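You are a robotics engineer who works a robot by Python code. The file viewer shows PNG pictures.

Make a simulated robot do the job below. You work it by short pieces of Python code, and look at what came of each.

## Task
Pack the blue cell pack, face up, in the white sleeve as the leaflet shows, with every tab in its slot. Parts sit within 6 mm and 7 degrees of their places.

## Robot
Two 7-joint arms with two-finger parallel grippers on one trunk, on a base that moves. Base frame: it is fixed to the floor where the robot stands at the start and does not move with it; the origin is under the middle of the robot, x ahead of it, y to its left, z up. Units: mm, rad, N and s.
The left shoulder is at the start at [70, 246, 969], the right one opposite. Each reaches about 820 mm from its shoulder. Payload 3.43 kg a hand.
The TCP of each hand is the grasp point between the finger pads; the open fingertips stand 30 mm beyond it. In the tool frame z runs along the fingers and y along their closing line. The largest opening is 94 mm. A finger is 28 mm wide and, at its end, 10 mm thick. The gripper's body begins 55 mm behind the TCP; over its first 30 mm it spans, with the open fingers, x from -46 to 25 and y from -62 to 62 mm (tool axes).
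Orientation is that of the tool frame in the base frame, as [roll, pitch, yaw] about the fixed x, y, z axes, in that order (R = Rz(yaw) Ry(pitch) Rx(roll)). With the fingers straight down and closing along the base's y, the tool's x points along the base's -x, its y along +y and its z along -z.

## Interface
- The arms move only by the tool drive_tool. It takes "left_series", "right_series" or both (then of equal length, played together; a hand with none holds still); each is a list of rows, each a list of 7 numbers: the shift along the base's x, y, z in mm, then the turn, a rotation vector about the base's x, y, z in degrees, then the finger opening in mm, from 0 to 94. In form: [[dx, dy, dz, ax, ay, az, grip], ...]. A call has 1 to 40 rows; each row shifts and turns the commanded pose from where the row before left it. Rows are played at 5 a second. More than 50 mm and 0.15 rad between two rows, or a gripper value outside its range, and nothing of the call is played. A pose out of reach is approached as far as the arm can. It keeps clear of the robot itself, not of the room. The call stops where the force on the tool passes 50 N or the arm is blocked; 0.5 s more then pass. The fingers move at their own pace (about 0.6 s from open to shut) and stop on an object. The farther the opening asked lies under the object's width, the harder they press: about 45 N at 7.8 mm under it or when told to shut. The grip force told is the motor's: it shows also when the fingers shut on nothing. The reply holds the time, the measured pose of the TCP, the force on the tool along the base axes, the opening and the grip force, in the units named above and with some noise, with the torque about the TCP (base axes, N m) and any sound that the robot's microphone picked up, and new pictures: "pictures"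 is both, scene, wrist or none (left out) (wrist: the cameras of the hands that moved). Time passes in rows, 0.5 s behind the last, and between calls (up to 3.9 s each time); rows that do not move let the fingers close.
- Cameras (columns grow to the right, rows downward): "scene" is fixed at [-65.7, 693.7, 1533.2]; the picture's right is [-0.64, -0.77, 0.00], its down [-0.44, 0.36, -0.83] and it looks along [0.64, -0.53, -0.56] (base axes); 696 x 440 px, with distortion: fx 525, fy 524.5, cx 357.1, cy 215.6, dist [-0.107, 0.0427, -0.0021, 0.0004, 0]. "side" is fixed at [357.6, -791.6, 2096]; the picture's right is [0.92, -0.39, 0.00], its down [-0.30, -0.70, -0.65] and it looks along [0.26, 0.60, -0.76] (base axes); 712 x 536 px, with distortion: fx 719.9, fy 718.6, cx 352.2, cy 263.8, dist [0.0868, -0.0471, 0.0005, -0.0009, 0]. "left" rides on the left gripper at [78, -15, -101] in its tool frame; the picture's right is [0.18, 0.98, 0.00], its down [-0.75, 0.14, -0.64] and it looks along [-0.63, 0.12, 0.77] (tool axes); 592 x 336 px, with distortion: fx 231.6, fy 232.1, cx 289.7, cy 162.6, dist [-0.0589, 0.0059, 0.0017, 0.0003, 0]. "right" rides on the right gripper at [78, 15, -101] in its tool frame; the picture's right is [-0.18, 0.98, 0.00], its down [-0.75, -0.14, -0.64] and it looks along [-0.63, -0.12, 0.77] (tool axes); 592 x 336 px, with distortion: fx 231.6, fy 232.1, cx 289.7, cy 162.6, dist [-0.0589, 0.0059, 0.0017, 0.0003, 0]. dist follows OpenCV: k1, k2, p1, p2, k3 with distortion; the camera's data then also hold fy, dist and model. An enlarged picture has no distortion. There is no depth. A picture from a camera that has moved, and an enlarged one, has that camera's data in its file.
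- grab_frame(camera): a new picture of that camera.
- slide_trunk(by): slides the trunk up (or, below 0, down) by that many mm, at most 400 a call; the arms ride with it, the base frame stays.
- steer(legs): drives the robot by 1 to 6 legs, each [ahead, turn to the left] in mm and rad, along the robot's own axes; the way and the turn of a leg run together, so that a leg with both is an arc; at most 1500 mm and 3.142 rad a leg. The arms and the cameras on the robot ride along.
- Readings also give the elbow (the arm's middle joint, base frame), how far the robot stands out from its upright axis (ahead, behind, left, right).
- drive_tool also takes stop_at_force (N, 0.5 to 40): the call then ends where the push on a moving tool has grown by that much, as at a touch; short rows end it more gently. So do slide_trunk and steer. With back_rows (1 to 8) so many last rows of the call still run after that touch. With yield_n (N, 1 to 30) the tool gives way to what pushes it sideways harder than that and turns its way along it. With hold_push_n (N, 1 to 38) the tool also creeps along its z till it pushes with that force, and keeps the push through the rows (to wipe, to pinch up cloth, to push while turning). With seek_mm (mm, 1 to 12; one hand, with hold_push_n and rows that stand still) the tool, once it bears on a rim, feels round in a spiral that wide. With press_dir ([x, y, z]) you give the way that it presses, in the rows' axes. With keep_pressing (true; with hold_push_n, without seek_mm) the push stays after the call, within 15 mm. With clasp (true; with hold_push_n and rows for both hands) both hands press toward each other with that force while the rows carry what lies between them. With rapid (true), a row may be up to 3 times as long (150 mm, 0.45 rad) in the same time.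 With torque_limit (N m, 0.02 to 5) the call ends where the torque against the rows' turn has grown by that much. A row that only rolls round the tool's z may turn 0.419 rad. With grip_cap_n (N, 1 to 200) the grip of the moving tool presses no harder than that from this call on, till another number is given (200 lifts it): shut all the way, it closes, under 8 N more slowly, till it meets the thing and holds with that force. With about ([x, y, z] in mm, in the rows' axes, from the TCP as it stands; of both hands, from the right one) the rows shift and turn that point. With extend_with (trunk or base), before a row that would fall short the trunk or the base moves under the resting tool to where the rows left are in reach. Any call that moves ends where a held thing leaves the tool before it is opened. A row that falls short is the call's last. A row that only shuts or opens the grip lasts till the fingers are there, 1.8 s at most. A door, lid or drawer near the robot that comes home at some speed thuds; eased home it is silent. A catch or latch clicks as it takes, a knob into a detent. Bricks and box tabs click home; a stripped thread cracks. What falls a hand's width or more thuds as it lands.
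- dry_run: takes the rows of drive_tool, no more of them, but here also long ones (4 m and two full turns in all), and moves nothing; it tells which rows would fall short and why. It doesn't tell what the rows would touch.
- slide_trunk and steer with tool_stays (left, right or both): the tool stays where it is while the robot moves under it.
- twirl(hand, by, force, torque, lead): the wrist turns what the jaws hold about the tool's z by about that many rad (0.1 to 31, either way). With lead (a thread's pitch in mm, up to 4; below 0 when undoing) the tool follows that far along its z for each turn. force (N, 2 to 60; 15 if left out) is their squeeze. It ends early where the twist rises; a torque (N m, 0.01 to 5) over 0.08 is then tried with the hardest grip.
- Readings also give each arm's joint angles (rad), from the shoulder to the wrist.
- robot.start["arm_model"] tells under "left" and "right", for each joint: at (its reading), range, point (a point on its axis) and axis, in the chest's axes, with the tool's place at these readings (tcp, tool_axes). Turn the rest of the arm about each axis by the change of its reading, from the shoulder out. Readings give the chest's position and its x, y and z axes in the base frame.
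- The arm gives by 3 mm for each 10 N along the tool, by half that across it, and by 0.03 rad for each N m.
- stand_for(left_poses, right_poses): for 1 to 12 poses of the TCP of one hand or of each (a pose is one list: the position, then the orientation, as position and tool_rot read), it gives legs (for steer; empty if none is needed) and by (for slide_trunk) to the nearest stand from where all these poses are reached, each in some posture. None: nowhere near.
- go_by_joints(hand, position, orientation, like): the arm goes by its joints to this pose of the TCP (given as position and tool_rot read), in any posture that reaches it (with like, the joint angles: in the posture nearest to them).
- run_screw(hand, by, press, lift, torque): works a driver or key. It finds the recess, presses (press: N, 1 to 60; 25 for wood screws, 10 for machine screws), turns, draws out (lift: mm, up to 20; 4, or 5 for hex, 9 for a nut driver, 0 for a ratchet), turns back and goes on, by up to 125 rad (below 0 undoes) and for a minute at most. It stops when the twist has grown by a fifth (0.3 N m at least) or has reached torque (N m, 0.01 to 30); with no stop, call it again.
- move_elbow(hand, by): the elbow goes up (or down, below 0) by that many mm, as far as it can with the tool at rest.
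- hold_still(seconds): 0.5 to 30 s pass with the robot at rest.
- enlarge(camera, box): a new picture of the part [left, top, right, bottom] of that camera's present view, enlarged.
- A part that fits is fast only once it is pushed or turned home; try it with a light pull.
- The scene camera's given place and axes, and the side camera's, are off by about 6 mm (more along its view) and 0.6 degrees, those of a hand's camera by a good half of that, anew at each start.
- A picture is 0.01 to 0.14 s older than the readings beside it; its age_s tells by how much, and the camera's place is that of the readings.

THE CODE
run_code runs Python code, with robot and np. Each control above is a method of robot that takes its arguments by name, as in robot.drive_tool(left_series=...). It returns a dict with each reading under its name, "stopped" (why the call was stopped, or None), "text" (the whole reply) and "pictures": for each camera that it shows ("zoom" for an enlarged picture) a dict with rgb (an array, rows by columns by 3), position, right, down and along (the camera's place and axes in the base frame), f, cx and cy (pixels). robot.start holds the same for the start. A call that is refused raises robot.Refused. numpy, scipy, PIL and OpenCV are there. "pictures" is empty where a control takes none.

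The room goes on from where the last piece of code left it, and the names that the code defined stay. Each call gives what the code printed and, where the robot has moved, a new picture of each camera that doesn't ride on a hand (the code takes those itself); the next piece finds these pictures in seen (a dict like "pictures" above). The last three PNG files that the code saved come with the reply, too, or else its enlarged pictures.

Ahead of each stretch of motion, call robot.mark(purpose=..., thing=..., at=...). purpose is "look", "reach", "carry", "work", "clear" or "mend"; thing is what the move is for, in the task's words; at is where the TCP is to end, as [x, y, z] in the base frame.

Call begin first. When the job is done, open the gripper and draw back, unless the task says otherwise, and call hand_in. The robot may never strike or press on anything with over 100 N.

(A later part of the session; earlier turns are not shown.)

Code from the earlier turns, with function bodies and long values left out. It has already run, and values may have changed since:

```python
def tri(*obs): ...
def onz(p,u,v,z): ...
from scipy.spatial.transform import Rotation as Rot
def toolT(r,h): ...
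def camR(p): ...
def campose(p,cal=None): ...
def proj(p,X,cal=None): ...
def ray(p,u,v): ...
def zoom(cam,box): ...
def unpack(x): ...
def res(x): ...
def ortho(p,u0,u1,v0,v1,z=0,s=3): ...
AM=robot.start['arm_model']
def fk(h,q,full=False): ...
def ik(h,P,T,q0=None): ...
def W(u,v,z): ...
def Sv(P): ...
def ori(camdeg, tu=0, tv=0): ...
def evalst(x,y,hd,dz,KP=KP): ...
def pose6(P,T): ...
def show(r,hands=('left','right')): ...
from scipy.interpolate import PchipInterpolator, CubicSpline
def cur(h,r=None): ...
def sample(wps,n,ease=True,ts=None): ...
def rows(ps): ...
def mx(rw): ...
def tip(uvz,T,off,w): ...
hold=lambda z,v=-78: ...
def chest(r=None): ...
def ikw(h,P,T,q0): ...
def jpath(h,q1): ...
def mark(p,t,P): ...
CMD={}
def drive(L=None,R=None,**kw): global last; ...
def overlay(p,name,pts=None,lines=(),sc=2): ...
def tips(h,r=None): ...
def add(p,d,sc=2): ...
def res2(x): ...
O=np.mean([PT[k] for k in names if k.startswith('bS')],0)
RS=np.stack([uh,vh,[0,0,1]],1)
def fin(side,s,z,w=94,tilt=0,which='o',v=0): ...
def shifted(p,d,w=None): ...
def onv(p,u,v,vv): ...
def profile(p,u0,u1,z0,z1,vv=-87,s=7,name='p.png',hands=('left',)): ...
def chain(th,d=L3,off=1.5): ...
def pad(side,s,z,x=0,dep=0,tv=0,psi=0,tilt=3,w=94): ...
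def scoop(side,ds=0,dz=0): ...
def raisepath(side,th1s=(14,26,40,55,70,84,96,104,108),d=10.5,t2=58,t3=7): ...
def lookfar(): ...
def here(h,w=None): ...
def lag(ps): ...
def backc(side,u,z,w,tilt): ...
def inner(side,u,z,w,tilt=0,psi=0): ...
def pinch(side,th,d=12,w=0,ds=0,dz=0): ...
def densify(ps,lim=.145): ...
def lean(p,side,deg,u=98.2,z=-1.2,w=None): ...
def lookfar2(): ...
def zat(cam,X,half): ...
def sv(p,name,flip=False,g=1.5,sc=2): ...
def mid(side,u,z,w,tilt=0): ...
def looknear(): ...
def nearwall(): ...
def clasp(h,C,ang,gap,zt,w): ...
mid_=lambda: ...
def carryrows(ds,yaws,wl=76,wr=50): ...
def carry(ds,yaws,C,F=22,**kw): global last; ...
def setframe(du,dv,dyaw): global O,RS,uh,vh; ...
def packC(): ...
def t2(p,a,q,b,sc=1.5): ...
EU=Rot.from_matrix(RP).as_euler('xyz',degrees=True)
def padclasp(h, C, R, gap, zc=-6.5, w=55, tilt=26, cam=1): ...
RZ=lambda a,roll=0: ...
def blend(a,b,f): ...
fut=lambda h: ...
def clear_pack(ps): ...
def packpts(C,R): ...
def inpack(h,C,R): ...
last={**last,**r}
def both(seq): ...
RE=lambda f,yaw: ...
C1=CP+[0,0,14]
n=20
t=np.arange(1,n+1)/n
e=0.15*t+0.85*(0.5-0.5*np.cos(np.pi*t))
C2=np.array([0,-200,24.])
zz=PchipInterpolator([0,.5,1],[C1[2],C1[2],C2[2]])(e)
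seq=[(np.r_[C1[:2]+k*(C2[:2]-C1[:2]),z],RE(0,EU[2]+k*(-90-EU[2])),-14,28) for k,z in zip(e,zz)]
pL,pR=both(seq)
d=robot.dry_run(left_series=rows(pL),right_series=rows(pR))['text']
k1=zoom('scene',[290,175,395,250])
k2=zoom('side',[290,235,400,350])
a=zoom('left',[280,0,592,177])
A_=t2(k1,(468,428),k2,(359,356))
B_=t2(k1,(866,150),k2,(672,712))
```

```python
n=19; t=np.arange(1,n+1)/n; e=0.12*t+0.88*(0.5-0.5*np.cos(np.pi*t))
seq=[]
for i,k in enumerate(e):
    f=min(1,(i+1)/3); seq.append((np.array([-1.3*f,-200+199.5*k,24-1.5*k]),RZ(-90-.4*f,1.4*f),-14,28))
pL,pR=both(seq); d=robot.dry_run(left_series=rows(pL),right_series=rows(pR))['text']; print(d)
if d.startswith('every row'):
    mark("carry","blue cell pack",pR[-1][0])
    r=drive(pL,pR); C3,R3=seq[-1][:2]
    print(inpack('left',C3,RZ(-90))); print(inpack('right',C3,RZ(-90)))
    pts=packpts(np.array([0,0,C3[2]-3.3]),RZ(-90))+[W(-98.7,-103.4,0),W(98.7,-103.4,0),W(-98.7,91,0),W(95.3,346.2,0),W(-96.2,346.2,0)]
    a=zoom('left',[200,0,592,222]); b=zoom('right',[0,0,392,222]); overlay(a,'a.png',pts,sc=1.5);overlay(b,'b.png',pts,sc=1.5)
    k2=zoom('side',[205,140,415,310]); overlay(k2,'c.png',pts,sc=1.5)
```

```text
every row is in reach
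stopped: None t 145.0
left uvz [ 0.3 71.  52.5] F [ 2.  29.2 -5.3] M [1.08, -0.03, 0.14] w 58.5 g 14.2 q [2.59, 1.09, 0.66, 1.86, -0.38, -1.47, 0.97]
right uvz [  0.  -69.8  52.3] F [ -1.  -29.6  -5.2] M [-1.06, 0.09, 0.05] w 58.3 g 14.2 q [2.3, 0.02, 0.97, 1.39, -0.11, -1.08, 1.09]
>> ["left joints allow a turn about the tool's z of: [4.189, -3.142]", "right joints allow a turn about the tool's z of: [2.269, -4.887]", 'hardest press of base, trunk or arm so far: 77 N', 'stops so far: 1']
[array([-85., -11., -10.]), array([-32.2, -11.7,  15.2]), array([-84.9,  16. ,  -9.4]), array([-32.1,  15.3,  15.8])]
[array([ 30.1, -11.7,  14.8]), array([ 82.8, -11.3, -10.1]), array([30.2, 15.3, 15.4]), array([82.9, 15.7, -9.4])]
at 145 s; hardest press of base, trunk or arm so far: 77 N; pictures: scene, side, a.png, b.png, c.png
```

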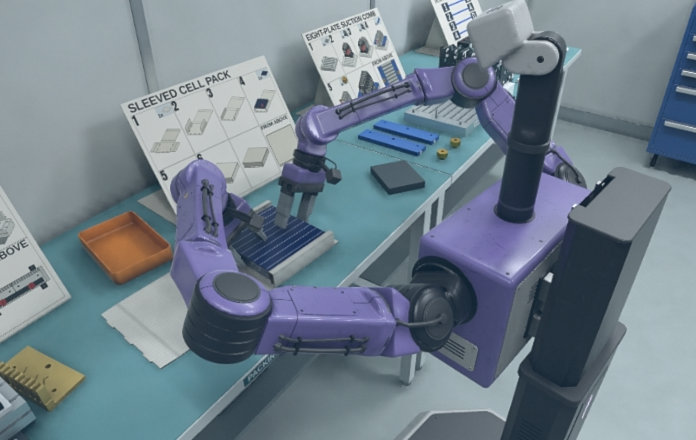

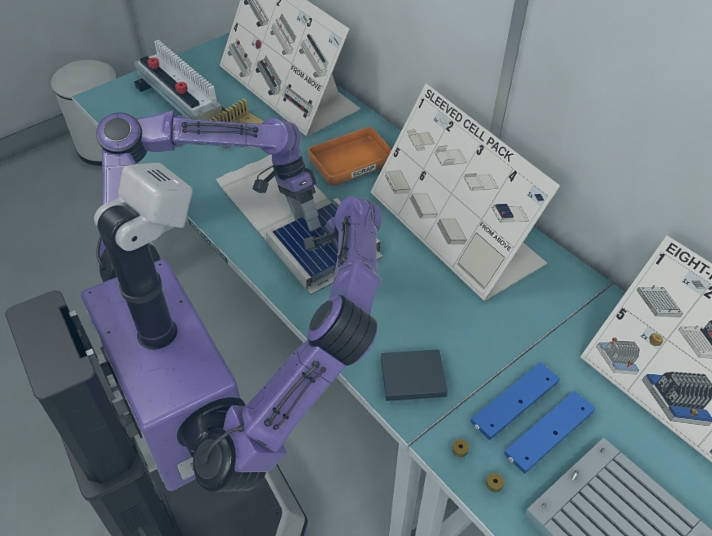

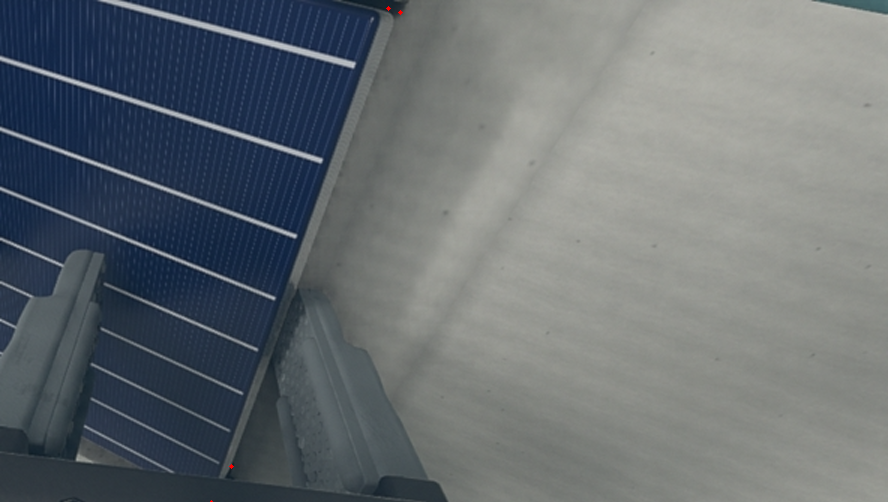

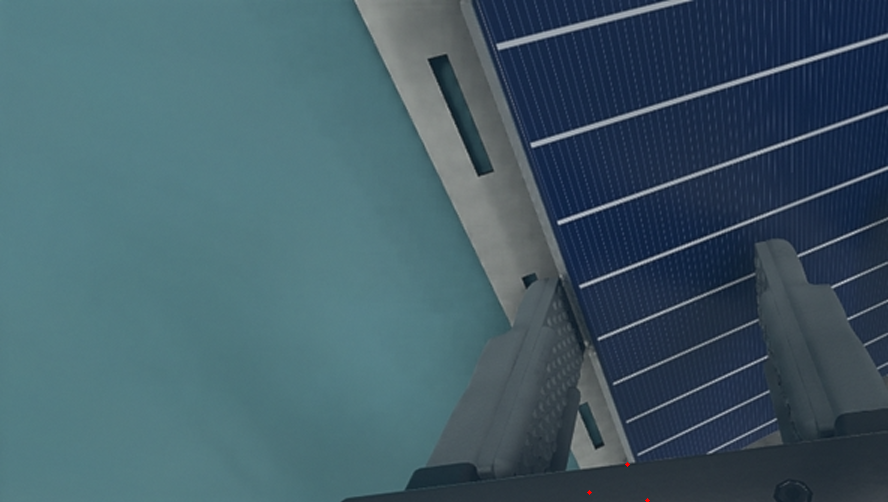

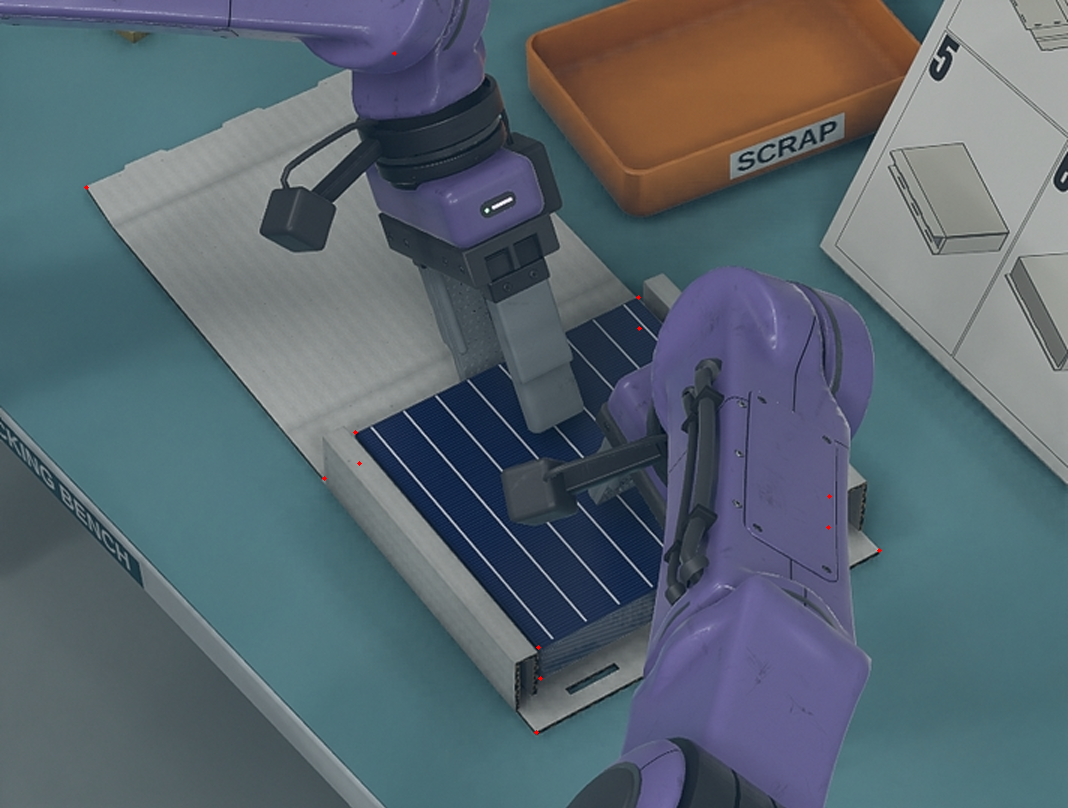

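```python
seq=[(np.array([-1.3,-.5,z]),R3,-14,28) for z in(20.5,17.5,14.5,12.5,11.5)]
pL,pR=both(seq); mark("carry","blue cell pack",pR[-1][0]); r=drive(pL,pR)
fz=r['left_ft_force'][2]+r['right_ft_force'][2]; print('load left on hands',fz)
if fz>-5:
    seq=[(np.array([-1.3,-.5,z]),R3,g,t) for z,g,t in((11.5,-10,27.5),(11.7,-5,27),(12,0,26),(13,4,26))]
    pL,pR=both(seq); mark("clear","blue cell pack",pR[-1][0]); r=drive(pL,pR)
pts=packpts(np.array([0,0,11.2]),RZ(-90))+[W(-98.7,-103.4,0),W(98.7,-103.4,0),W(-98.7,91,0),W(95.3,346.2,0),W(-96.2,346.2,0)]
a=zoom('left',[200,0,592,222]); b=zoom('right',[0,0,392,222]); overlay(a,'a.png',pts,sc=1.5);overlay(b,'b.png',pts,sc=1.5)
k2=zoom('side',[245,175,395,300]); overlay(k2,'c.png',pts,sc=1.5)
```

```text
stopped: None t 146.4
left uvz [-0.6 69.8 46.1] F [ 2.3 32.6  1.9] M [1.32, 0.05, 0.06] w 58.5 g 14.5 q [2.58, 1.08, 0.66, 1.86, -0.39, -1.46, 0.96]
right uvz [ -0.6 -69.2  47.4] F [ -1.7 -29.6   6.8] M [-1.27, 0.12, 0.07] w 57.9 g 13.1 q [2.3, 0.01, 0.96, 1.4, -0.12, -1.07, 1.08]
>> ["left joints allow a turn about the tool's z of: [4.189, -3.142]", "right joints allow a turn about the tool's z of: [2.269, -4.712]", 'hardest press of base, trunk or arm so far: 77 N', 'stops so far: 1']
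load left on hands 8.7
stopped: None t 147.6
left uvz [-2.3 77.8 45.8] F [-0.3 -0.5  0.2] M [-0.02, 0.01, 0.04] w 55.4 g 0.1 q [2.59, 1.11, 0.65, 1.86, -0.38, -1.47, 0.95]
right uvz [ -3.6 -75.7  46.4] F [0.8 0.3 0. ] M [-0.02, 0.0, -0.01] w 55.3 g 0.0 q [2.29, 0.05, 0.98, 1.43, -0.15, -1.05, 1.08]
>> ["left joints allow a turn about the tool's z of: [4.189, -3.142]", "right joints allow a turn about the tool's z of: [2.269, -4.887]", 'hardest press of base, trunk or arm so far: 77 N', 'stops so far: 1']
at 148 s; hardest press of base, trunk or arm so far: 77 N; pictures: scene, side, a.png, b.png, c.png
```

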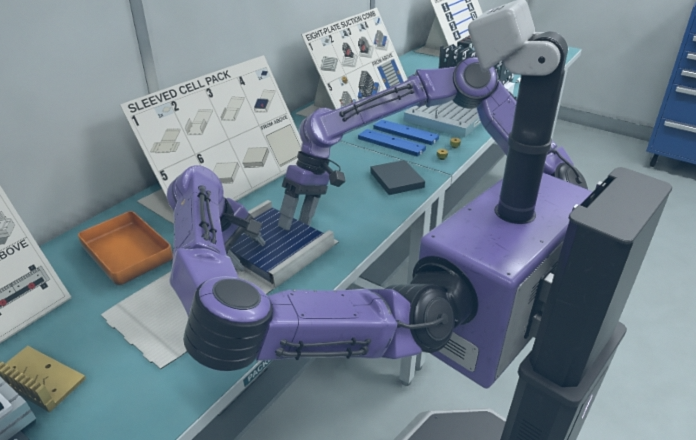

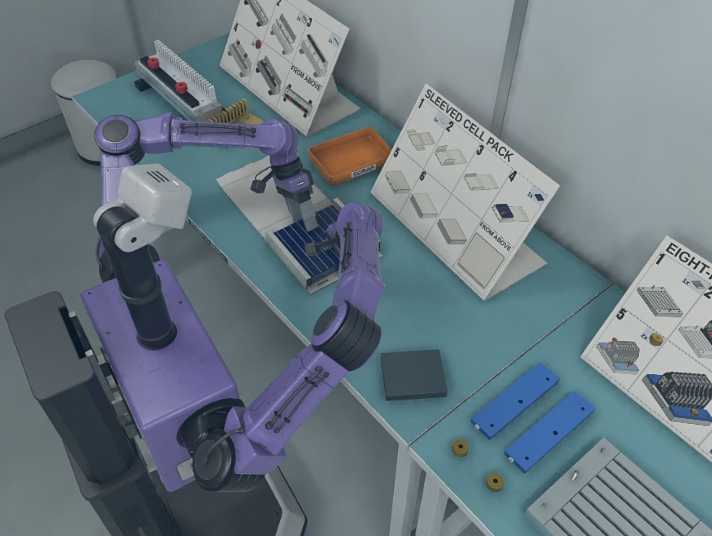

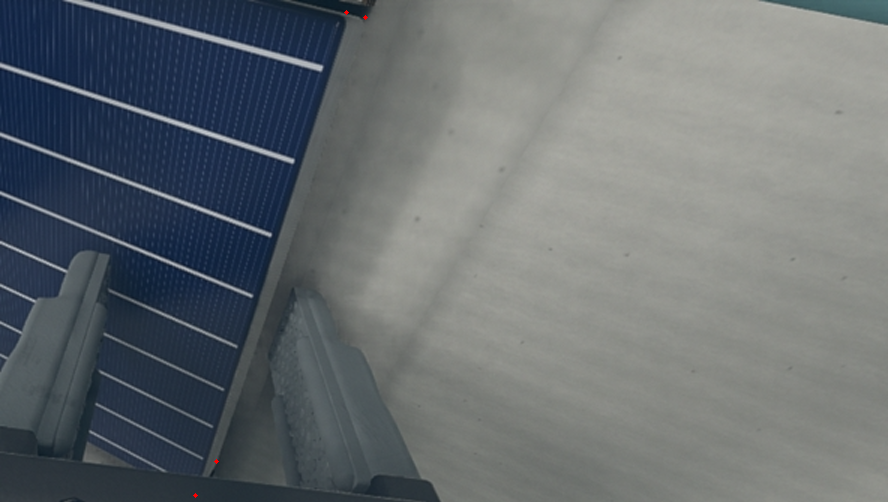

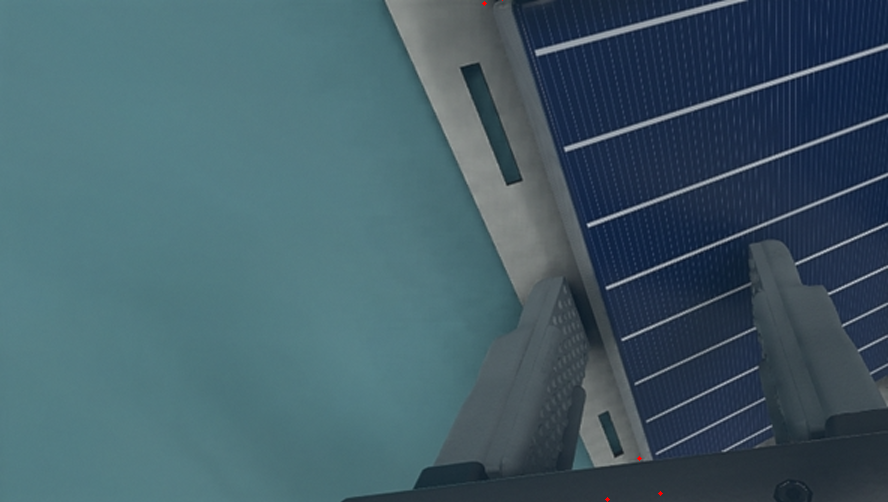

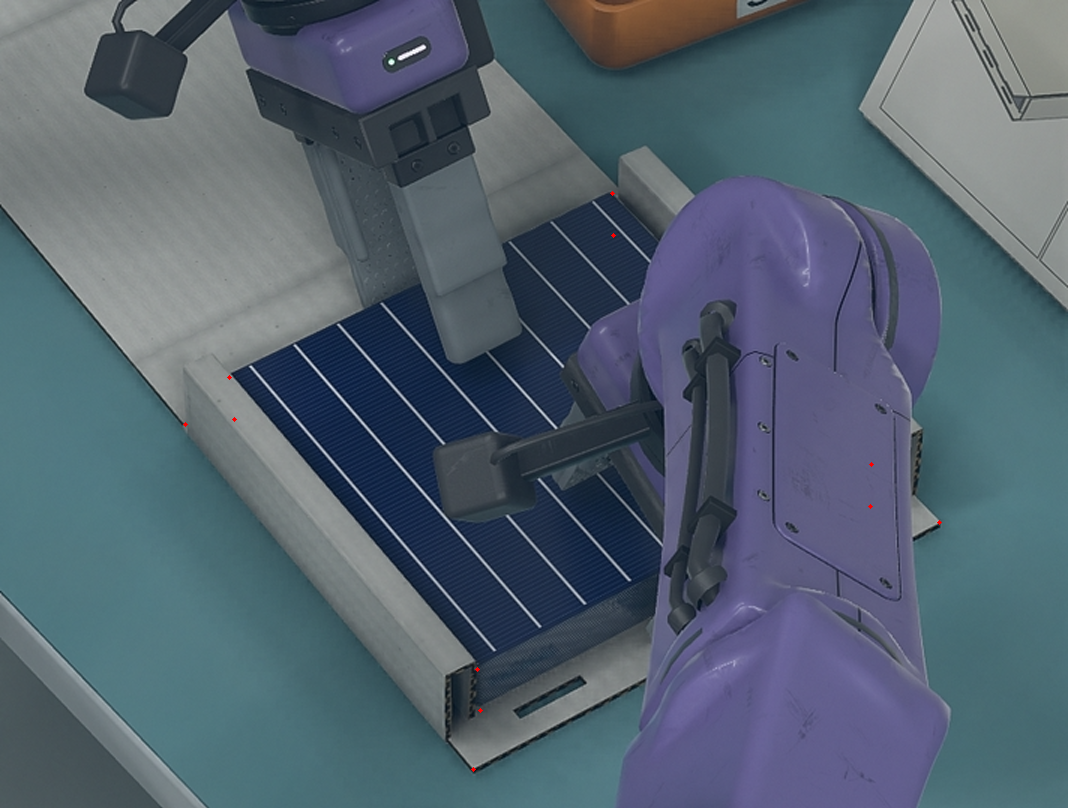

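```python
p1=zat('side',W(0,100,0),150); sv(p1,'a.png',g=1.0,sc=1.5)
p2=zat('scene',W(0,120,0),150); sv(p2,'b.png',g=1.0,sc=1.5)
p3=zat('scene',W(260,-120,130),130); sv(p3,'c.png',g=1.0,sc=2)
print(last['text'])
```

```text
time_s: 147.6
left_position: [715.4, 348.9, 897.7]
left_tool_rot: [-2.686, 0.019, -2.938]
left_ft_force: [-0.2, -0.6, 0.2]
left_moment: [-0.02, 0.01, 0.04]
left_gripper_width: 55.4
left_grasp_force: 0.1
left_joint angles: [2.594, 1.114, 0.646, 1.859, -0.377, -1.473, 0.951]
left_elbow: [377.9, 535.0, 1078.2]
right_position: [745.6, 198.4, 898.3]
right_tool_rot: [2.685, 0.024, -2.938]
right_ft_force: [0.7, 0.5, 0.0]
right_moment: [-0.02, 0.0, -0.01]
right_gripper_width: 55.3
right_grasp_force: 0.0
right_joint angles: [2.29, 0.051, 0.977, 1.433, -0.148, -1.051, 1.082]
right_elbow: [609.4, -173.4, 1146.9]
left joints allow a turn about the tool's z of: [4.189, -3.142]
right joints allow a turn about the tool's z of: [2.269, -4.887]
trunk travel left (down, up): [-549.0, 291.0]
robot x, y, heading: [280.5, 17.9, 0.133]
stands out: [545.0, 272.0, 575.0, 315.0]
chest position: [280.7, 18.4, 967.6]
chest axes: [[0.9908, 0.1356, -0.0001], [-0.1356, 0.9908, -0.0001], [0.0001, 0.0001, 1.0]]
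hardest press of base, trunk or arm so far: 77 N
stops so far: 1
at 148 s; hardest press of base, trunk or arm so far: 77 N; pictures: a.png, b.png, c.png
```

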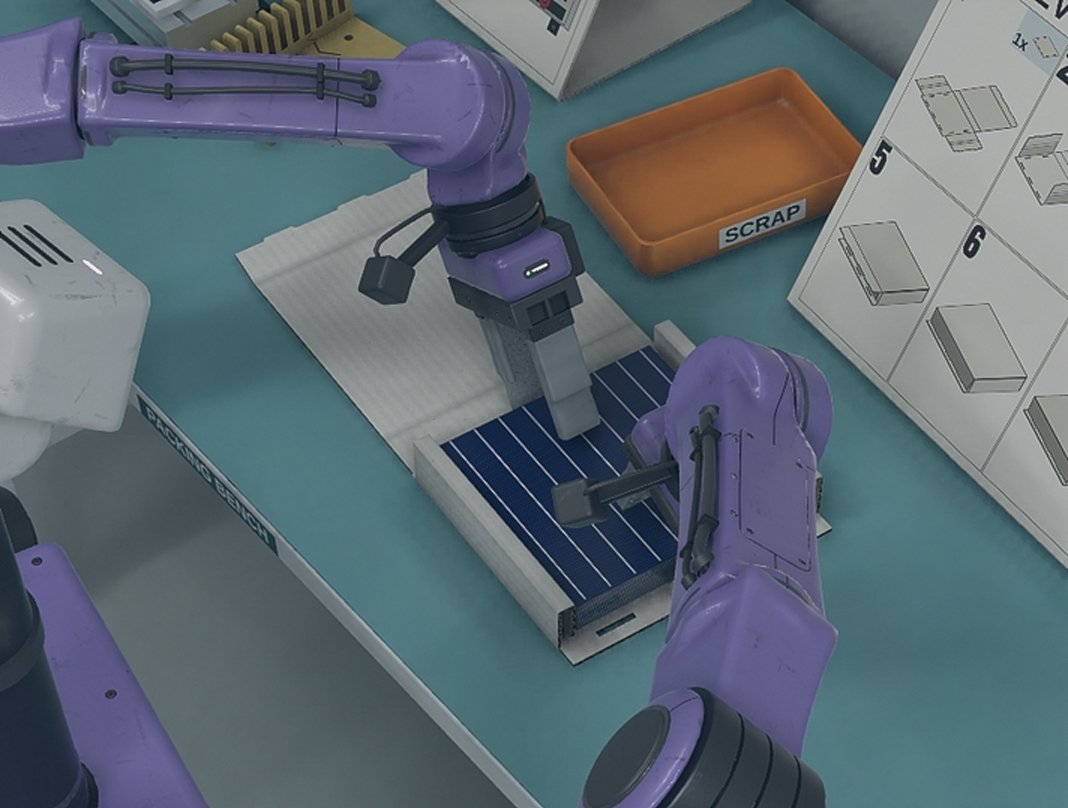

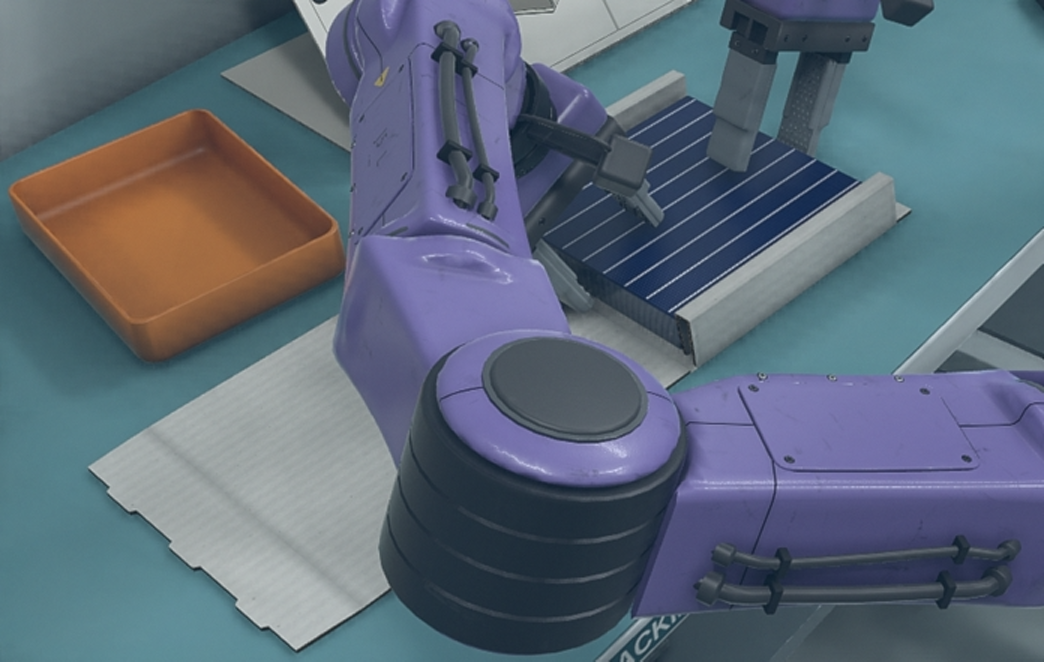

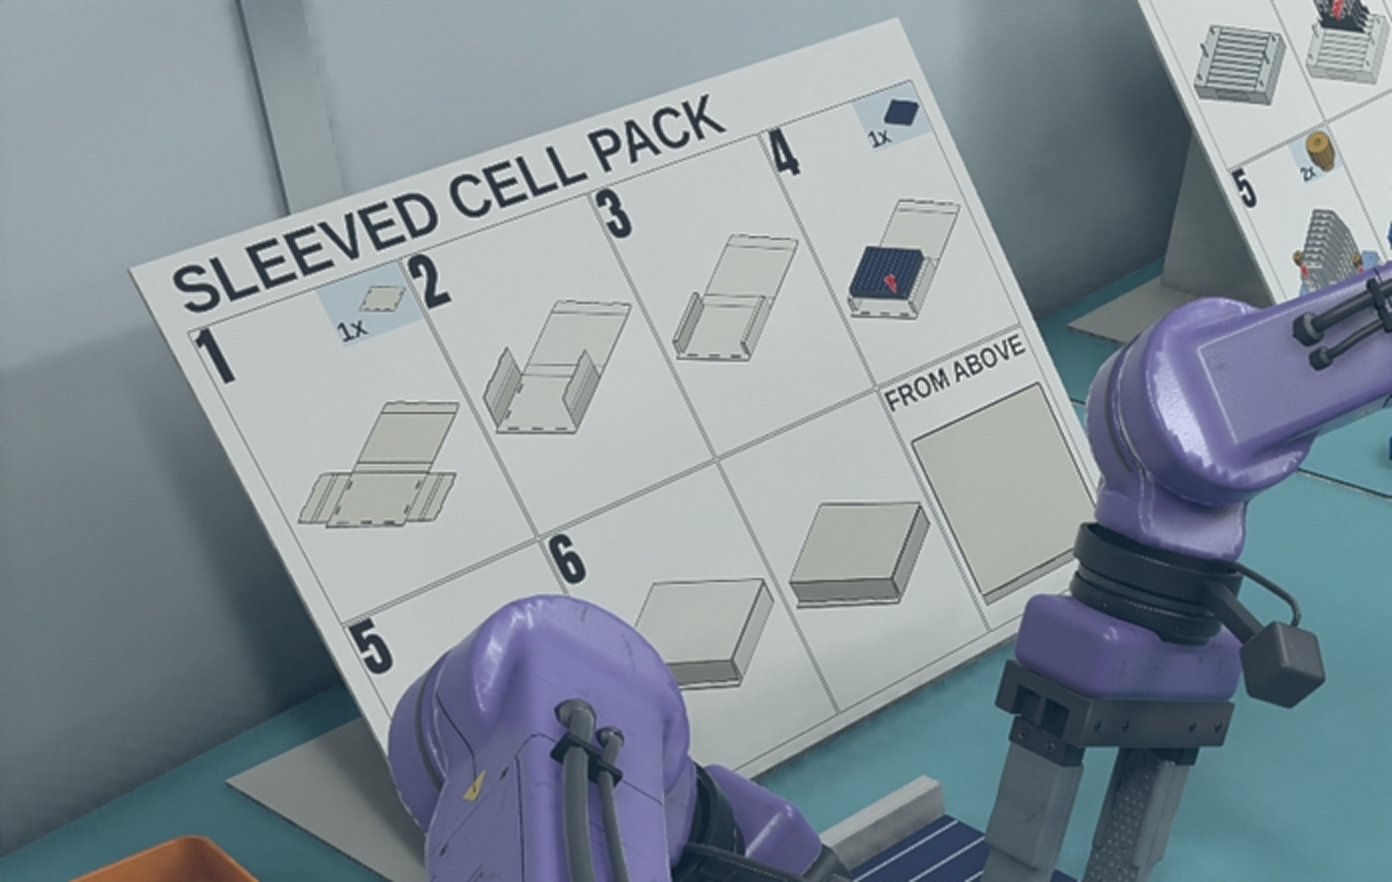

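```python
print(np.round(AM['left']['range'],2).tolist())
p2=zat('scene',W(0,345,0),58)
overlay(p2,'a.png',[W(u,349.4,0) for u in(-71,-49,-11,11,49,71)]+[W(u,346.2,0) for u in(-99,-30,30,99)],sc=2)
p1=zat('side',W(0,420,0),170)
overlay(p1,'b.png',[W(u,v,-2.4) for u in(-100,0,100) for v in(350,400,450,500,550)],sc=1.5)
def oriv(tilt,roll=0,psi=0):
    T0=RS.T@ori(180)
    return RS@Rot.from_euler('z',psi,degrees=True).as_matrix()@Rot.from_euler('x',-tilt,degrees=True).as_matrix()@Rot.from_euler('y',-roll,degrees=True).as_matrix()@T0
def padv(v,z,u=0,x=0,dep=0,tilt=3,roll=0,psi=0,w=94,side=1):
    return tip((u,v,z),oriv(side*tilt,roll,psi),(x,side*w/2,30-dep),w)
print(np.round(RS.T@oriv(26),2),np.round(RS.T@cur('left')[1],2),np.round(RS.T@oriv(0,19),2))
q=np.array(last['left_joint angles'])
for nm,p in [('hover',padv(356,6)),('roll',padv(348,10,roll=19)),('t40',padv(342,54,dep=8,tilt=40)),('50',padv(230,165,tilt=40)),('90',padv(91,212,tilt=40)),('120',padv(0,190,tilt=40)),('145',padv(-45,135,tilt=40)),('end',padv(92,22,tilt=16,w=70))]:
    q,e,m=ikw('left',p[0],p[1],q); print(nm,np.round(q,2),round(e,1),round(m,2))
print({h:(Sv(CMD[h][0]),CMD[h][2]) for h in CMD})
```

```text
[[-1.15, 2.97], [-0.4, 2.57], [-2.57, 2.57], [0.03, 2.51], [-2.86, 2.86], [-2.86, 2.86], [-3.0, 3.0]]
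[[-1.   0.  -0. ]
 [ 0.   0.9 -0.4]
 [-0.  -0.4 -0.9]] [[-1.   0.   0. ]
 [ 0.   0.9 -0.4]
 [-0.  -0.4 -0.9]] [[-0.9  0.   0.3]
 [ 0.   1.   0. ]
 [-0.3  0.  -0.9]]
hover [ 2.3  1.4  1.1  1.6 -0.6 -2.2  1. ] 0.0 0.64
roll [ 2.   1.7  1.5  1.9 -0.9 -1.9  0.9] 0.0 0.64
t40 [ 2.2  1.4  1.2  1.1  0.1 -2.4  1. ] 0.0 0.45
50 [ 2.3  1.2  1.3  1.3  0.2 -2.4  1.3] 0.0 0.45
90 [ 2.3  1.   1.4  1.4  0.1 -2.1  1.4] 0.0 0.67
120 [ 2.2  0.9  1.5  1.5 -0.1 -1.8  1.4] 0.0 0.73
145 [ 2.2  0.9  1.4  1.7 -0.3 -1.6  1.4] 0.0 0.81
end [ 2.1  1.1  1.3  1.8 -0.5 -1.8  1.4] 0.0 0.68
{'left': (array([-1.6, 74.8, 45.5]), 55), 'right': (array([ -2.6, -75.8,  45.5]), 55)}
at 148 s; hardest press of base, trunk or arm so far: 77 N; pictures: a.png, b.png
```

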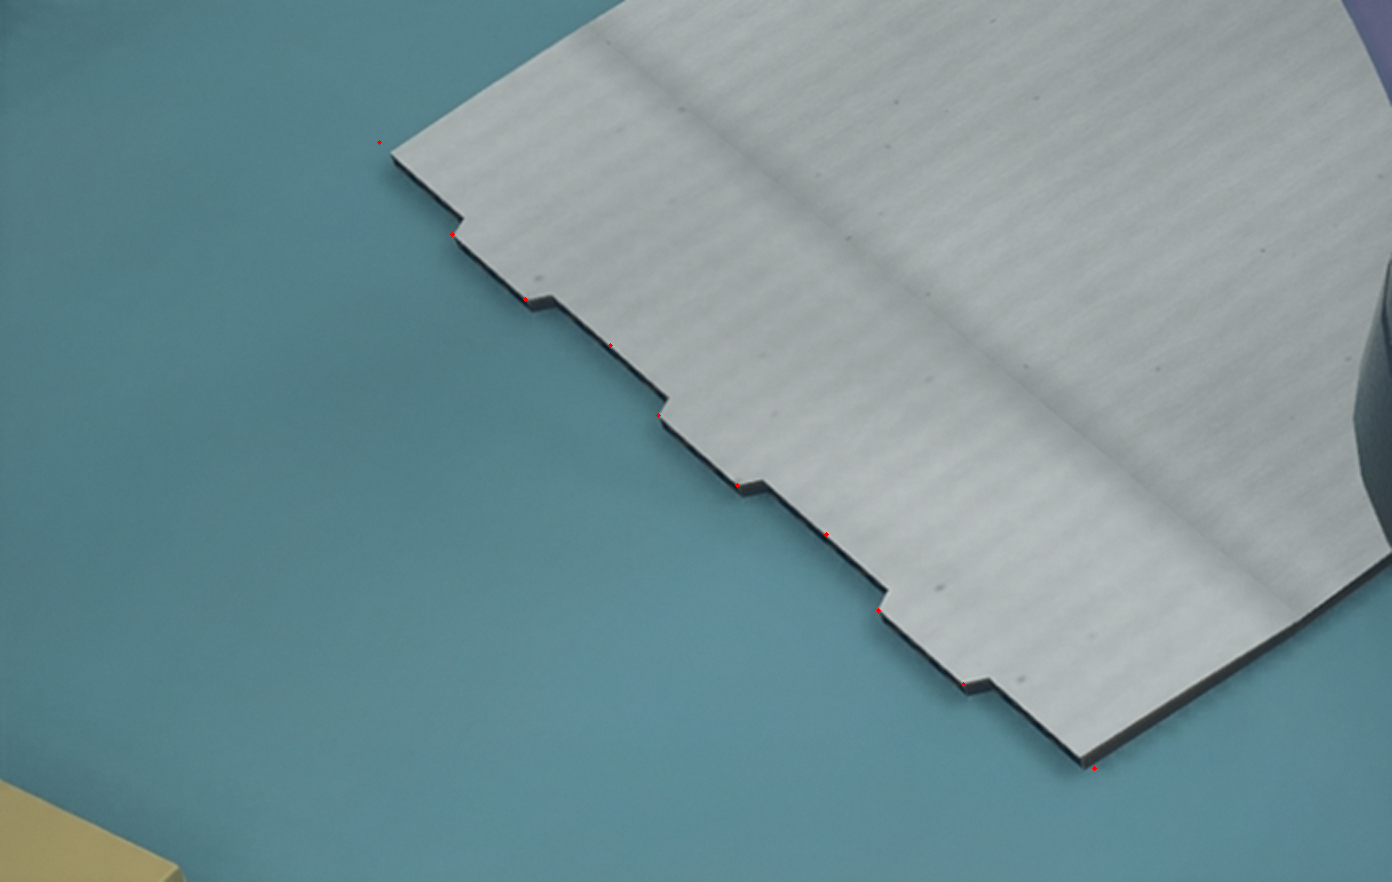

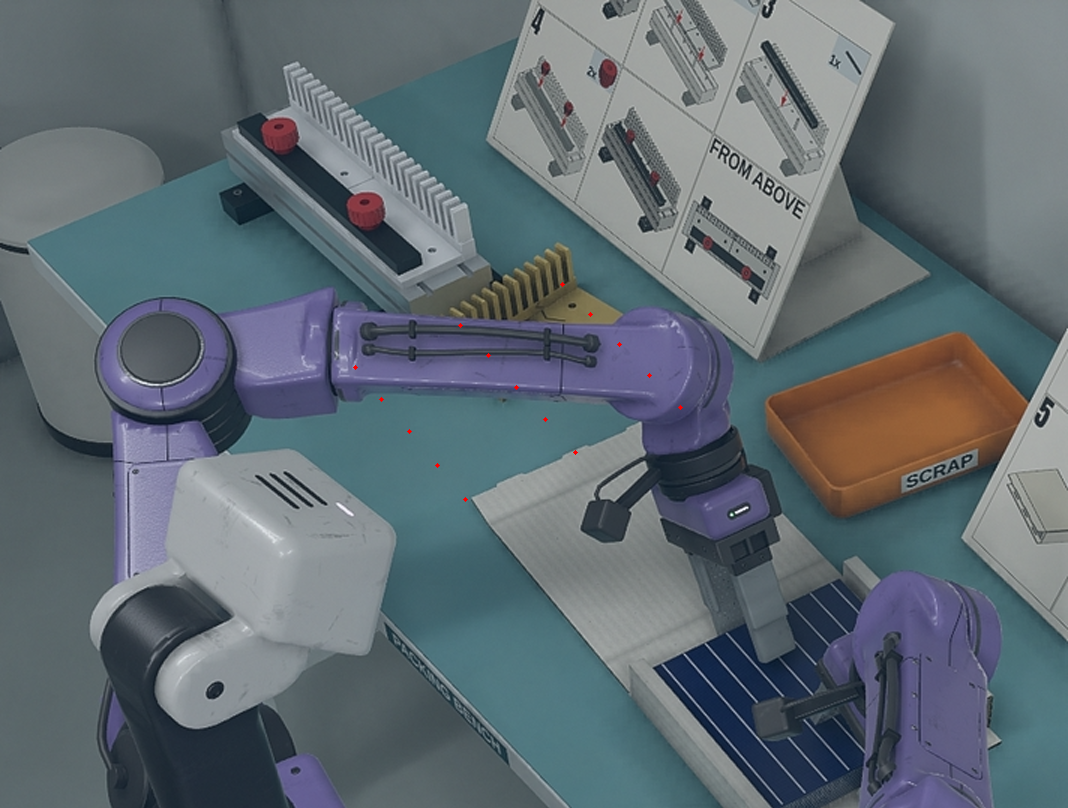

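```python
l0=here('left'); r0=here('right')
L=sample([l0,shifted(l0,[0,25,20],60),padv(230,42,u=-3,tilt=14,w=94),padv(348,22,u=-3.5,tilt=4,psi=-2),padv(355,4,u=10,x=-13.5,psi=-2.5)],12)
R=sample([r0,shifted(r0,[1,-4.5,-1.5]),shifted(r0,[1,-4.5,-10])],12)
print(mx(rows(L)),robot.dry_run(left_series=rows(L),right_series=rows(R))['text'])
mark('reach','white sleeve: edge of the lid flap',L[-1][0])
r=drive(L,R)
print([Sv(t) for t in tips('left')])
pl=zat('left',W(0,352,0),60); overlay(pl,'a.png',[W(u,349.4,0) for u in(-11,11)]+tips('left'),sc=2)
p2=zat('scene',W(0,345,0),58); overlay(p2,'b.png',[W(u,349.4,0) for u in(-11,11)]+tips('left'),sc=1.5)
p1=zat('side',W(0,-90,0),60); sv(p1,'c.png',g=1.1,sc=1.5)
```

```text
(np.float64(33.5), np.float64(0.088)) every row is in reach
stopped: None t 151.2
left uvz [ -5.7 308.4  36.5] F [0.7 0.2 0. ] M [0.03, 0.01, 0.0] w 94.0 g 0.0 q [2.67, 1.37, 0.64, 1.6, -0.61, -2.11, 0.9]
right uvz [ -2.3 -80.5  42.3] F [ 1.2 -0.9 13.5] M [-0.29, -0.03, 0.04] w 54.8 g 0.1 q [2.29, 0.06, 0.97, 1.44, -0.16, -1.04, 1.08]
>> ["left joints allow a turn about the tool's z of: [4.014, -2.269]", "right joints allow a turn about the tool's z of: [2.443, -4.887]", 'hardest press of base, trunk or arm so far: 77 N', 'stops so far: 1']
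[array([-16.9, 354.3,   3.9]), array([-21.4, 260.5,   9.1]), array([ 10., 353.,   4.]), array([  5.5, 259.2,   9.2])]
at 151 s; hardest press of base, trunk or arm so far: 77 N; pictures: scene, side, a.png, b.png, c.png
```

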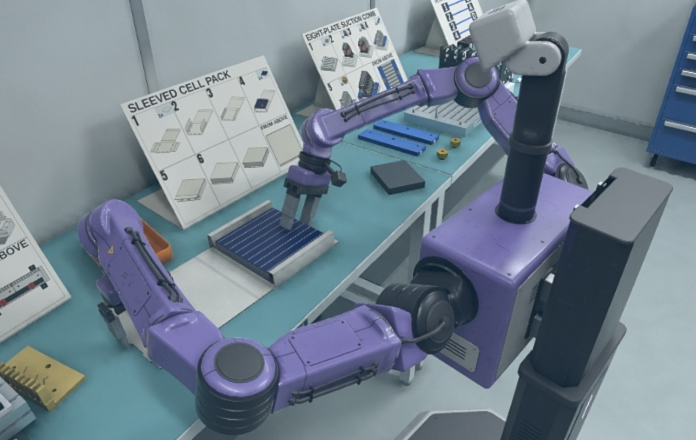

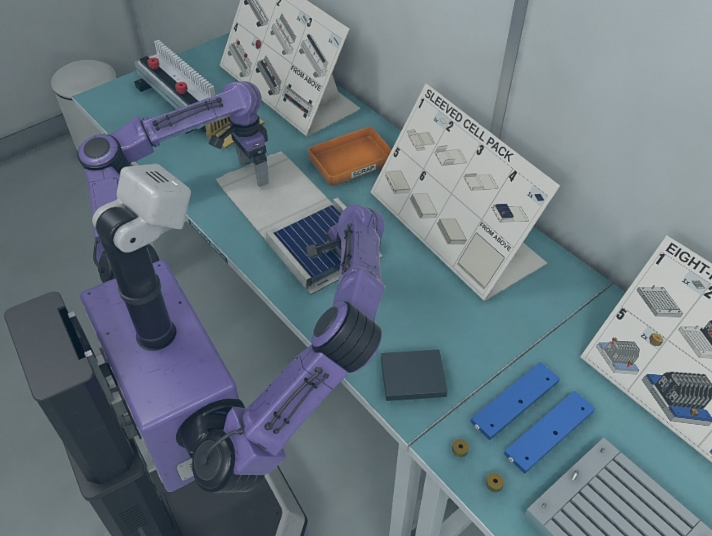

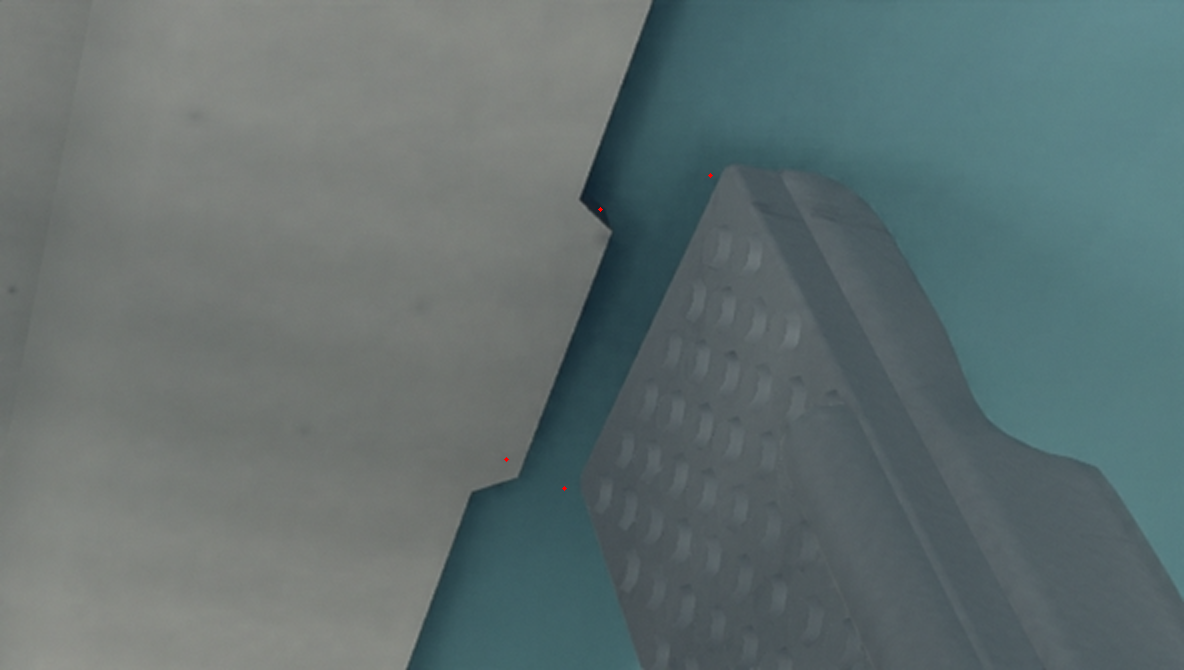

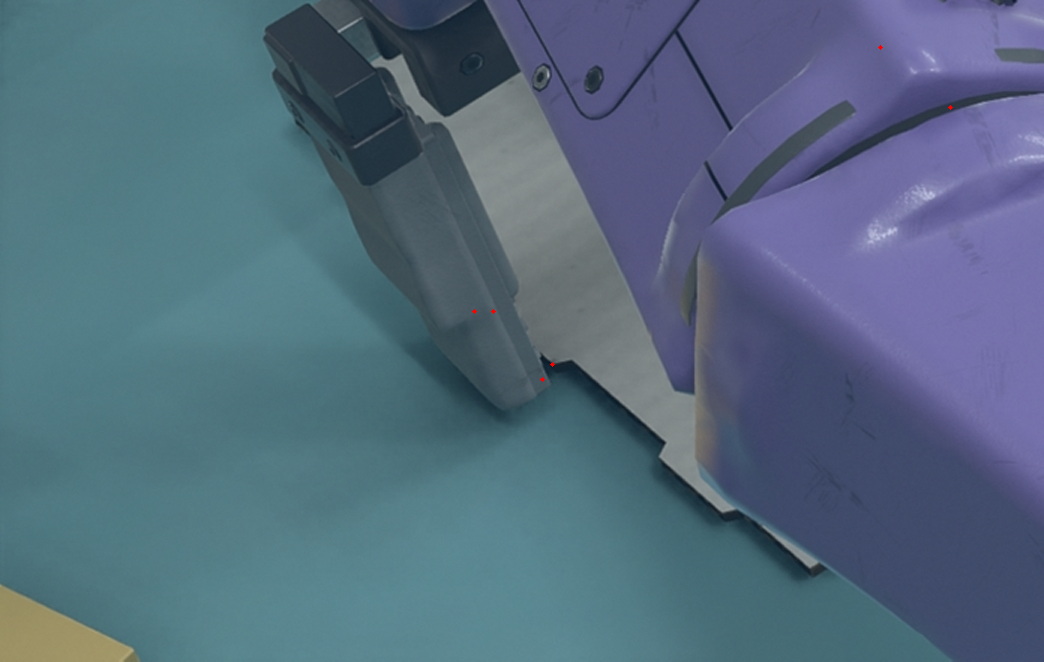

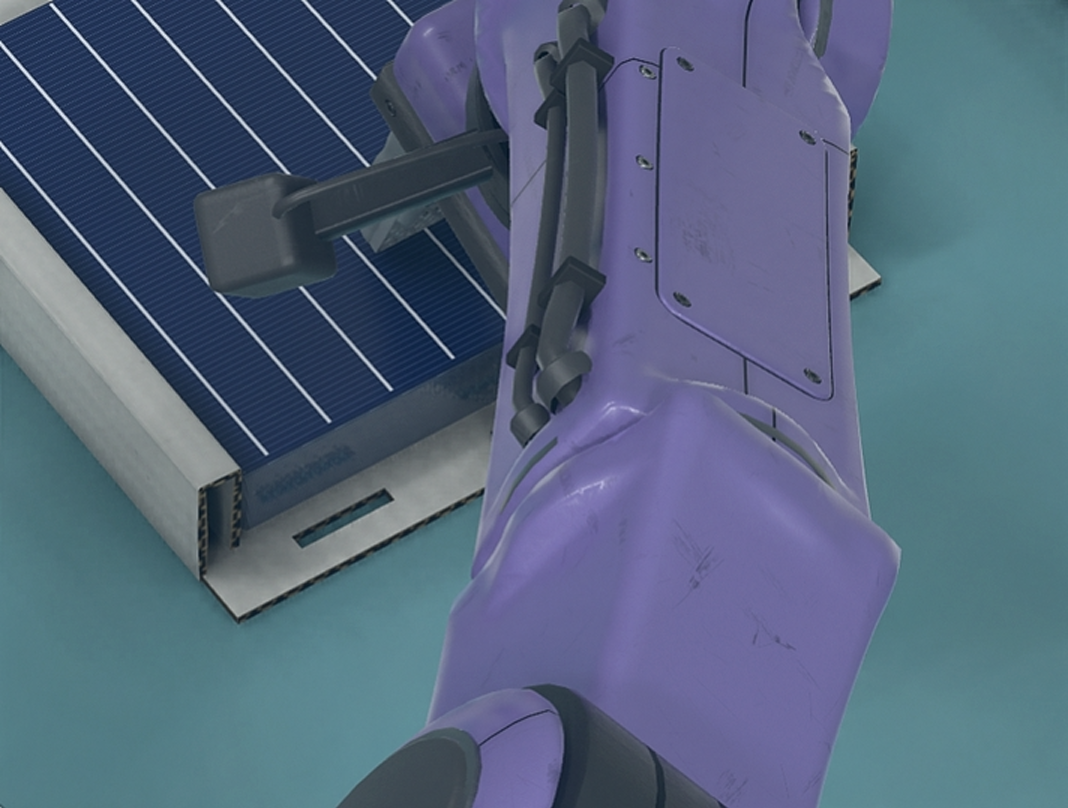

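```python
l0=here('left')
L=[l0]+[padv(v,z,u=10,x=-13.5,psi=-2.5) for v,z in[(352.8,1),(352.2,-1.5),(350.5,-1.8),(348.3,-1.8),(346.6,-1.8)]]
mark('work','white sleeve: lift the lid by its edge',L[-1][0])
r=drive(L)
print([Sv(t) for t in tips('left')])
pl=zat('left',W(0,352,0),60); overlay(pl,'a.png',[W(u,349.4,0) for u in(-11,11)]+tips('left'),sc=2)
p2=zat('scene',W(0,345,0),58); overlay(p2,'b.png',[W(u,349.4,0) for u in(-11,11)]+tips('left'),sc=1.5)
```

```text
stopped: None t 152.4
left uvz [ -5.5 304.6  31.4] F [1.5 5.4 0.7] M [0.2, -0.05, -0.04] w 94.0 g 0.0 q [2.66, 1.37, 0.63, 1.61, -0.63, -2.09, 0.91]
right uvz [ -2.4 -80.4  42.3] F [ 1.2 -2.4 12.9] M [-0.39, -0.06, 0.03] w 54.6 g 0.1 q [2.29, 0.06, 0.97, 1.44, -0.16, -1.04, 1.08]
>> ["left joints allow a turn about the tool's z of: [4.014, -3.491]", 'hardest press of base, trunk or arm so far: 77 N', 'stops so far: 1']
[array([-17.3, 350.8,  -0.6]), array([-20.9, 256.9,   3.5]), array([  9.7, 349.7,  -0.6]), array([  6.1, 255.9,   3.5])]
at 152 s; hardest press of base, trunk or arm so far: 77 N; pictures: scene, side, a.png, b.png
```

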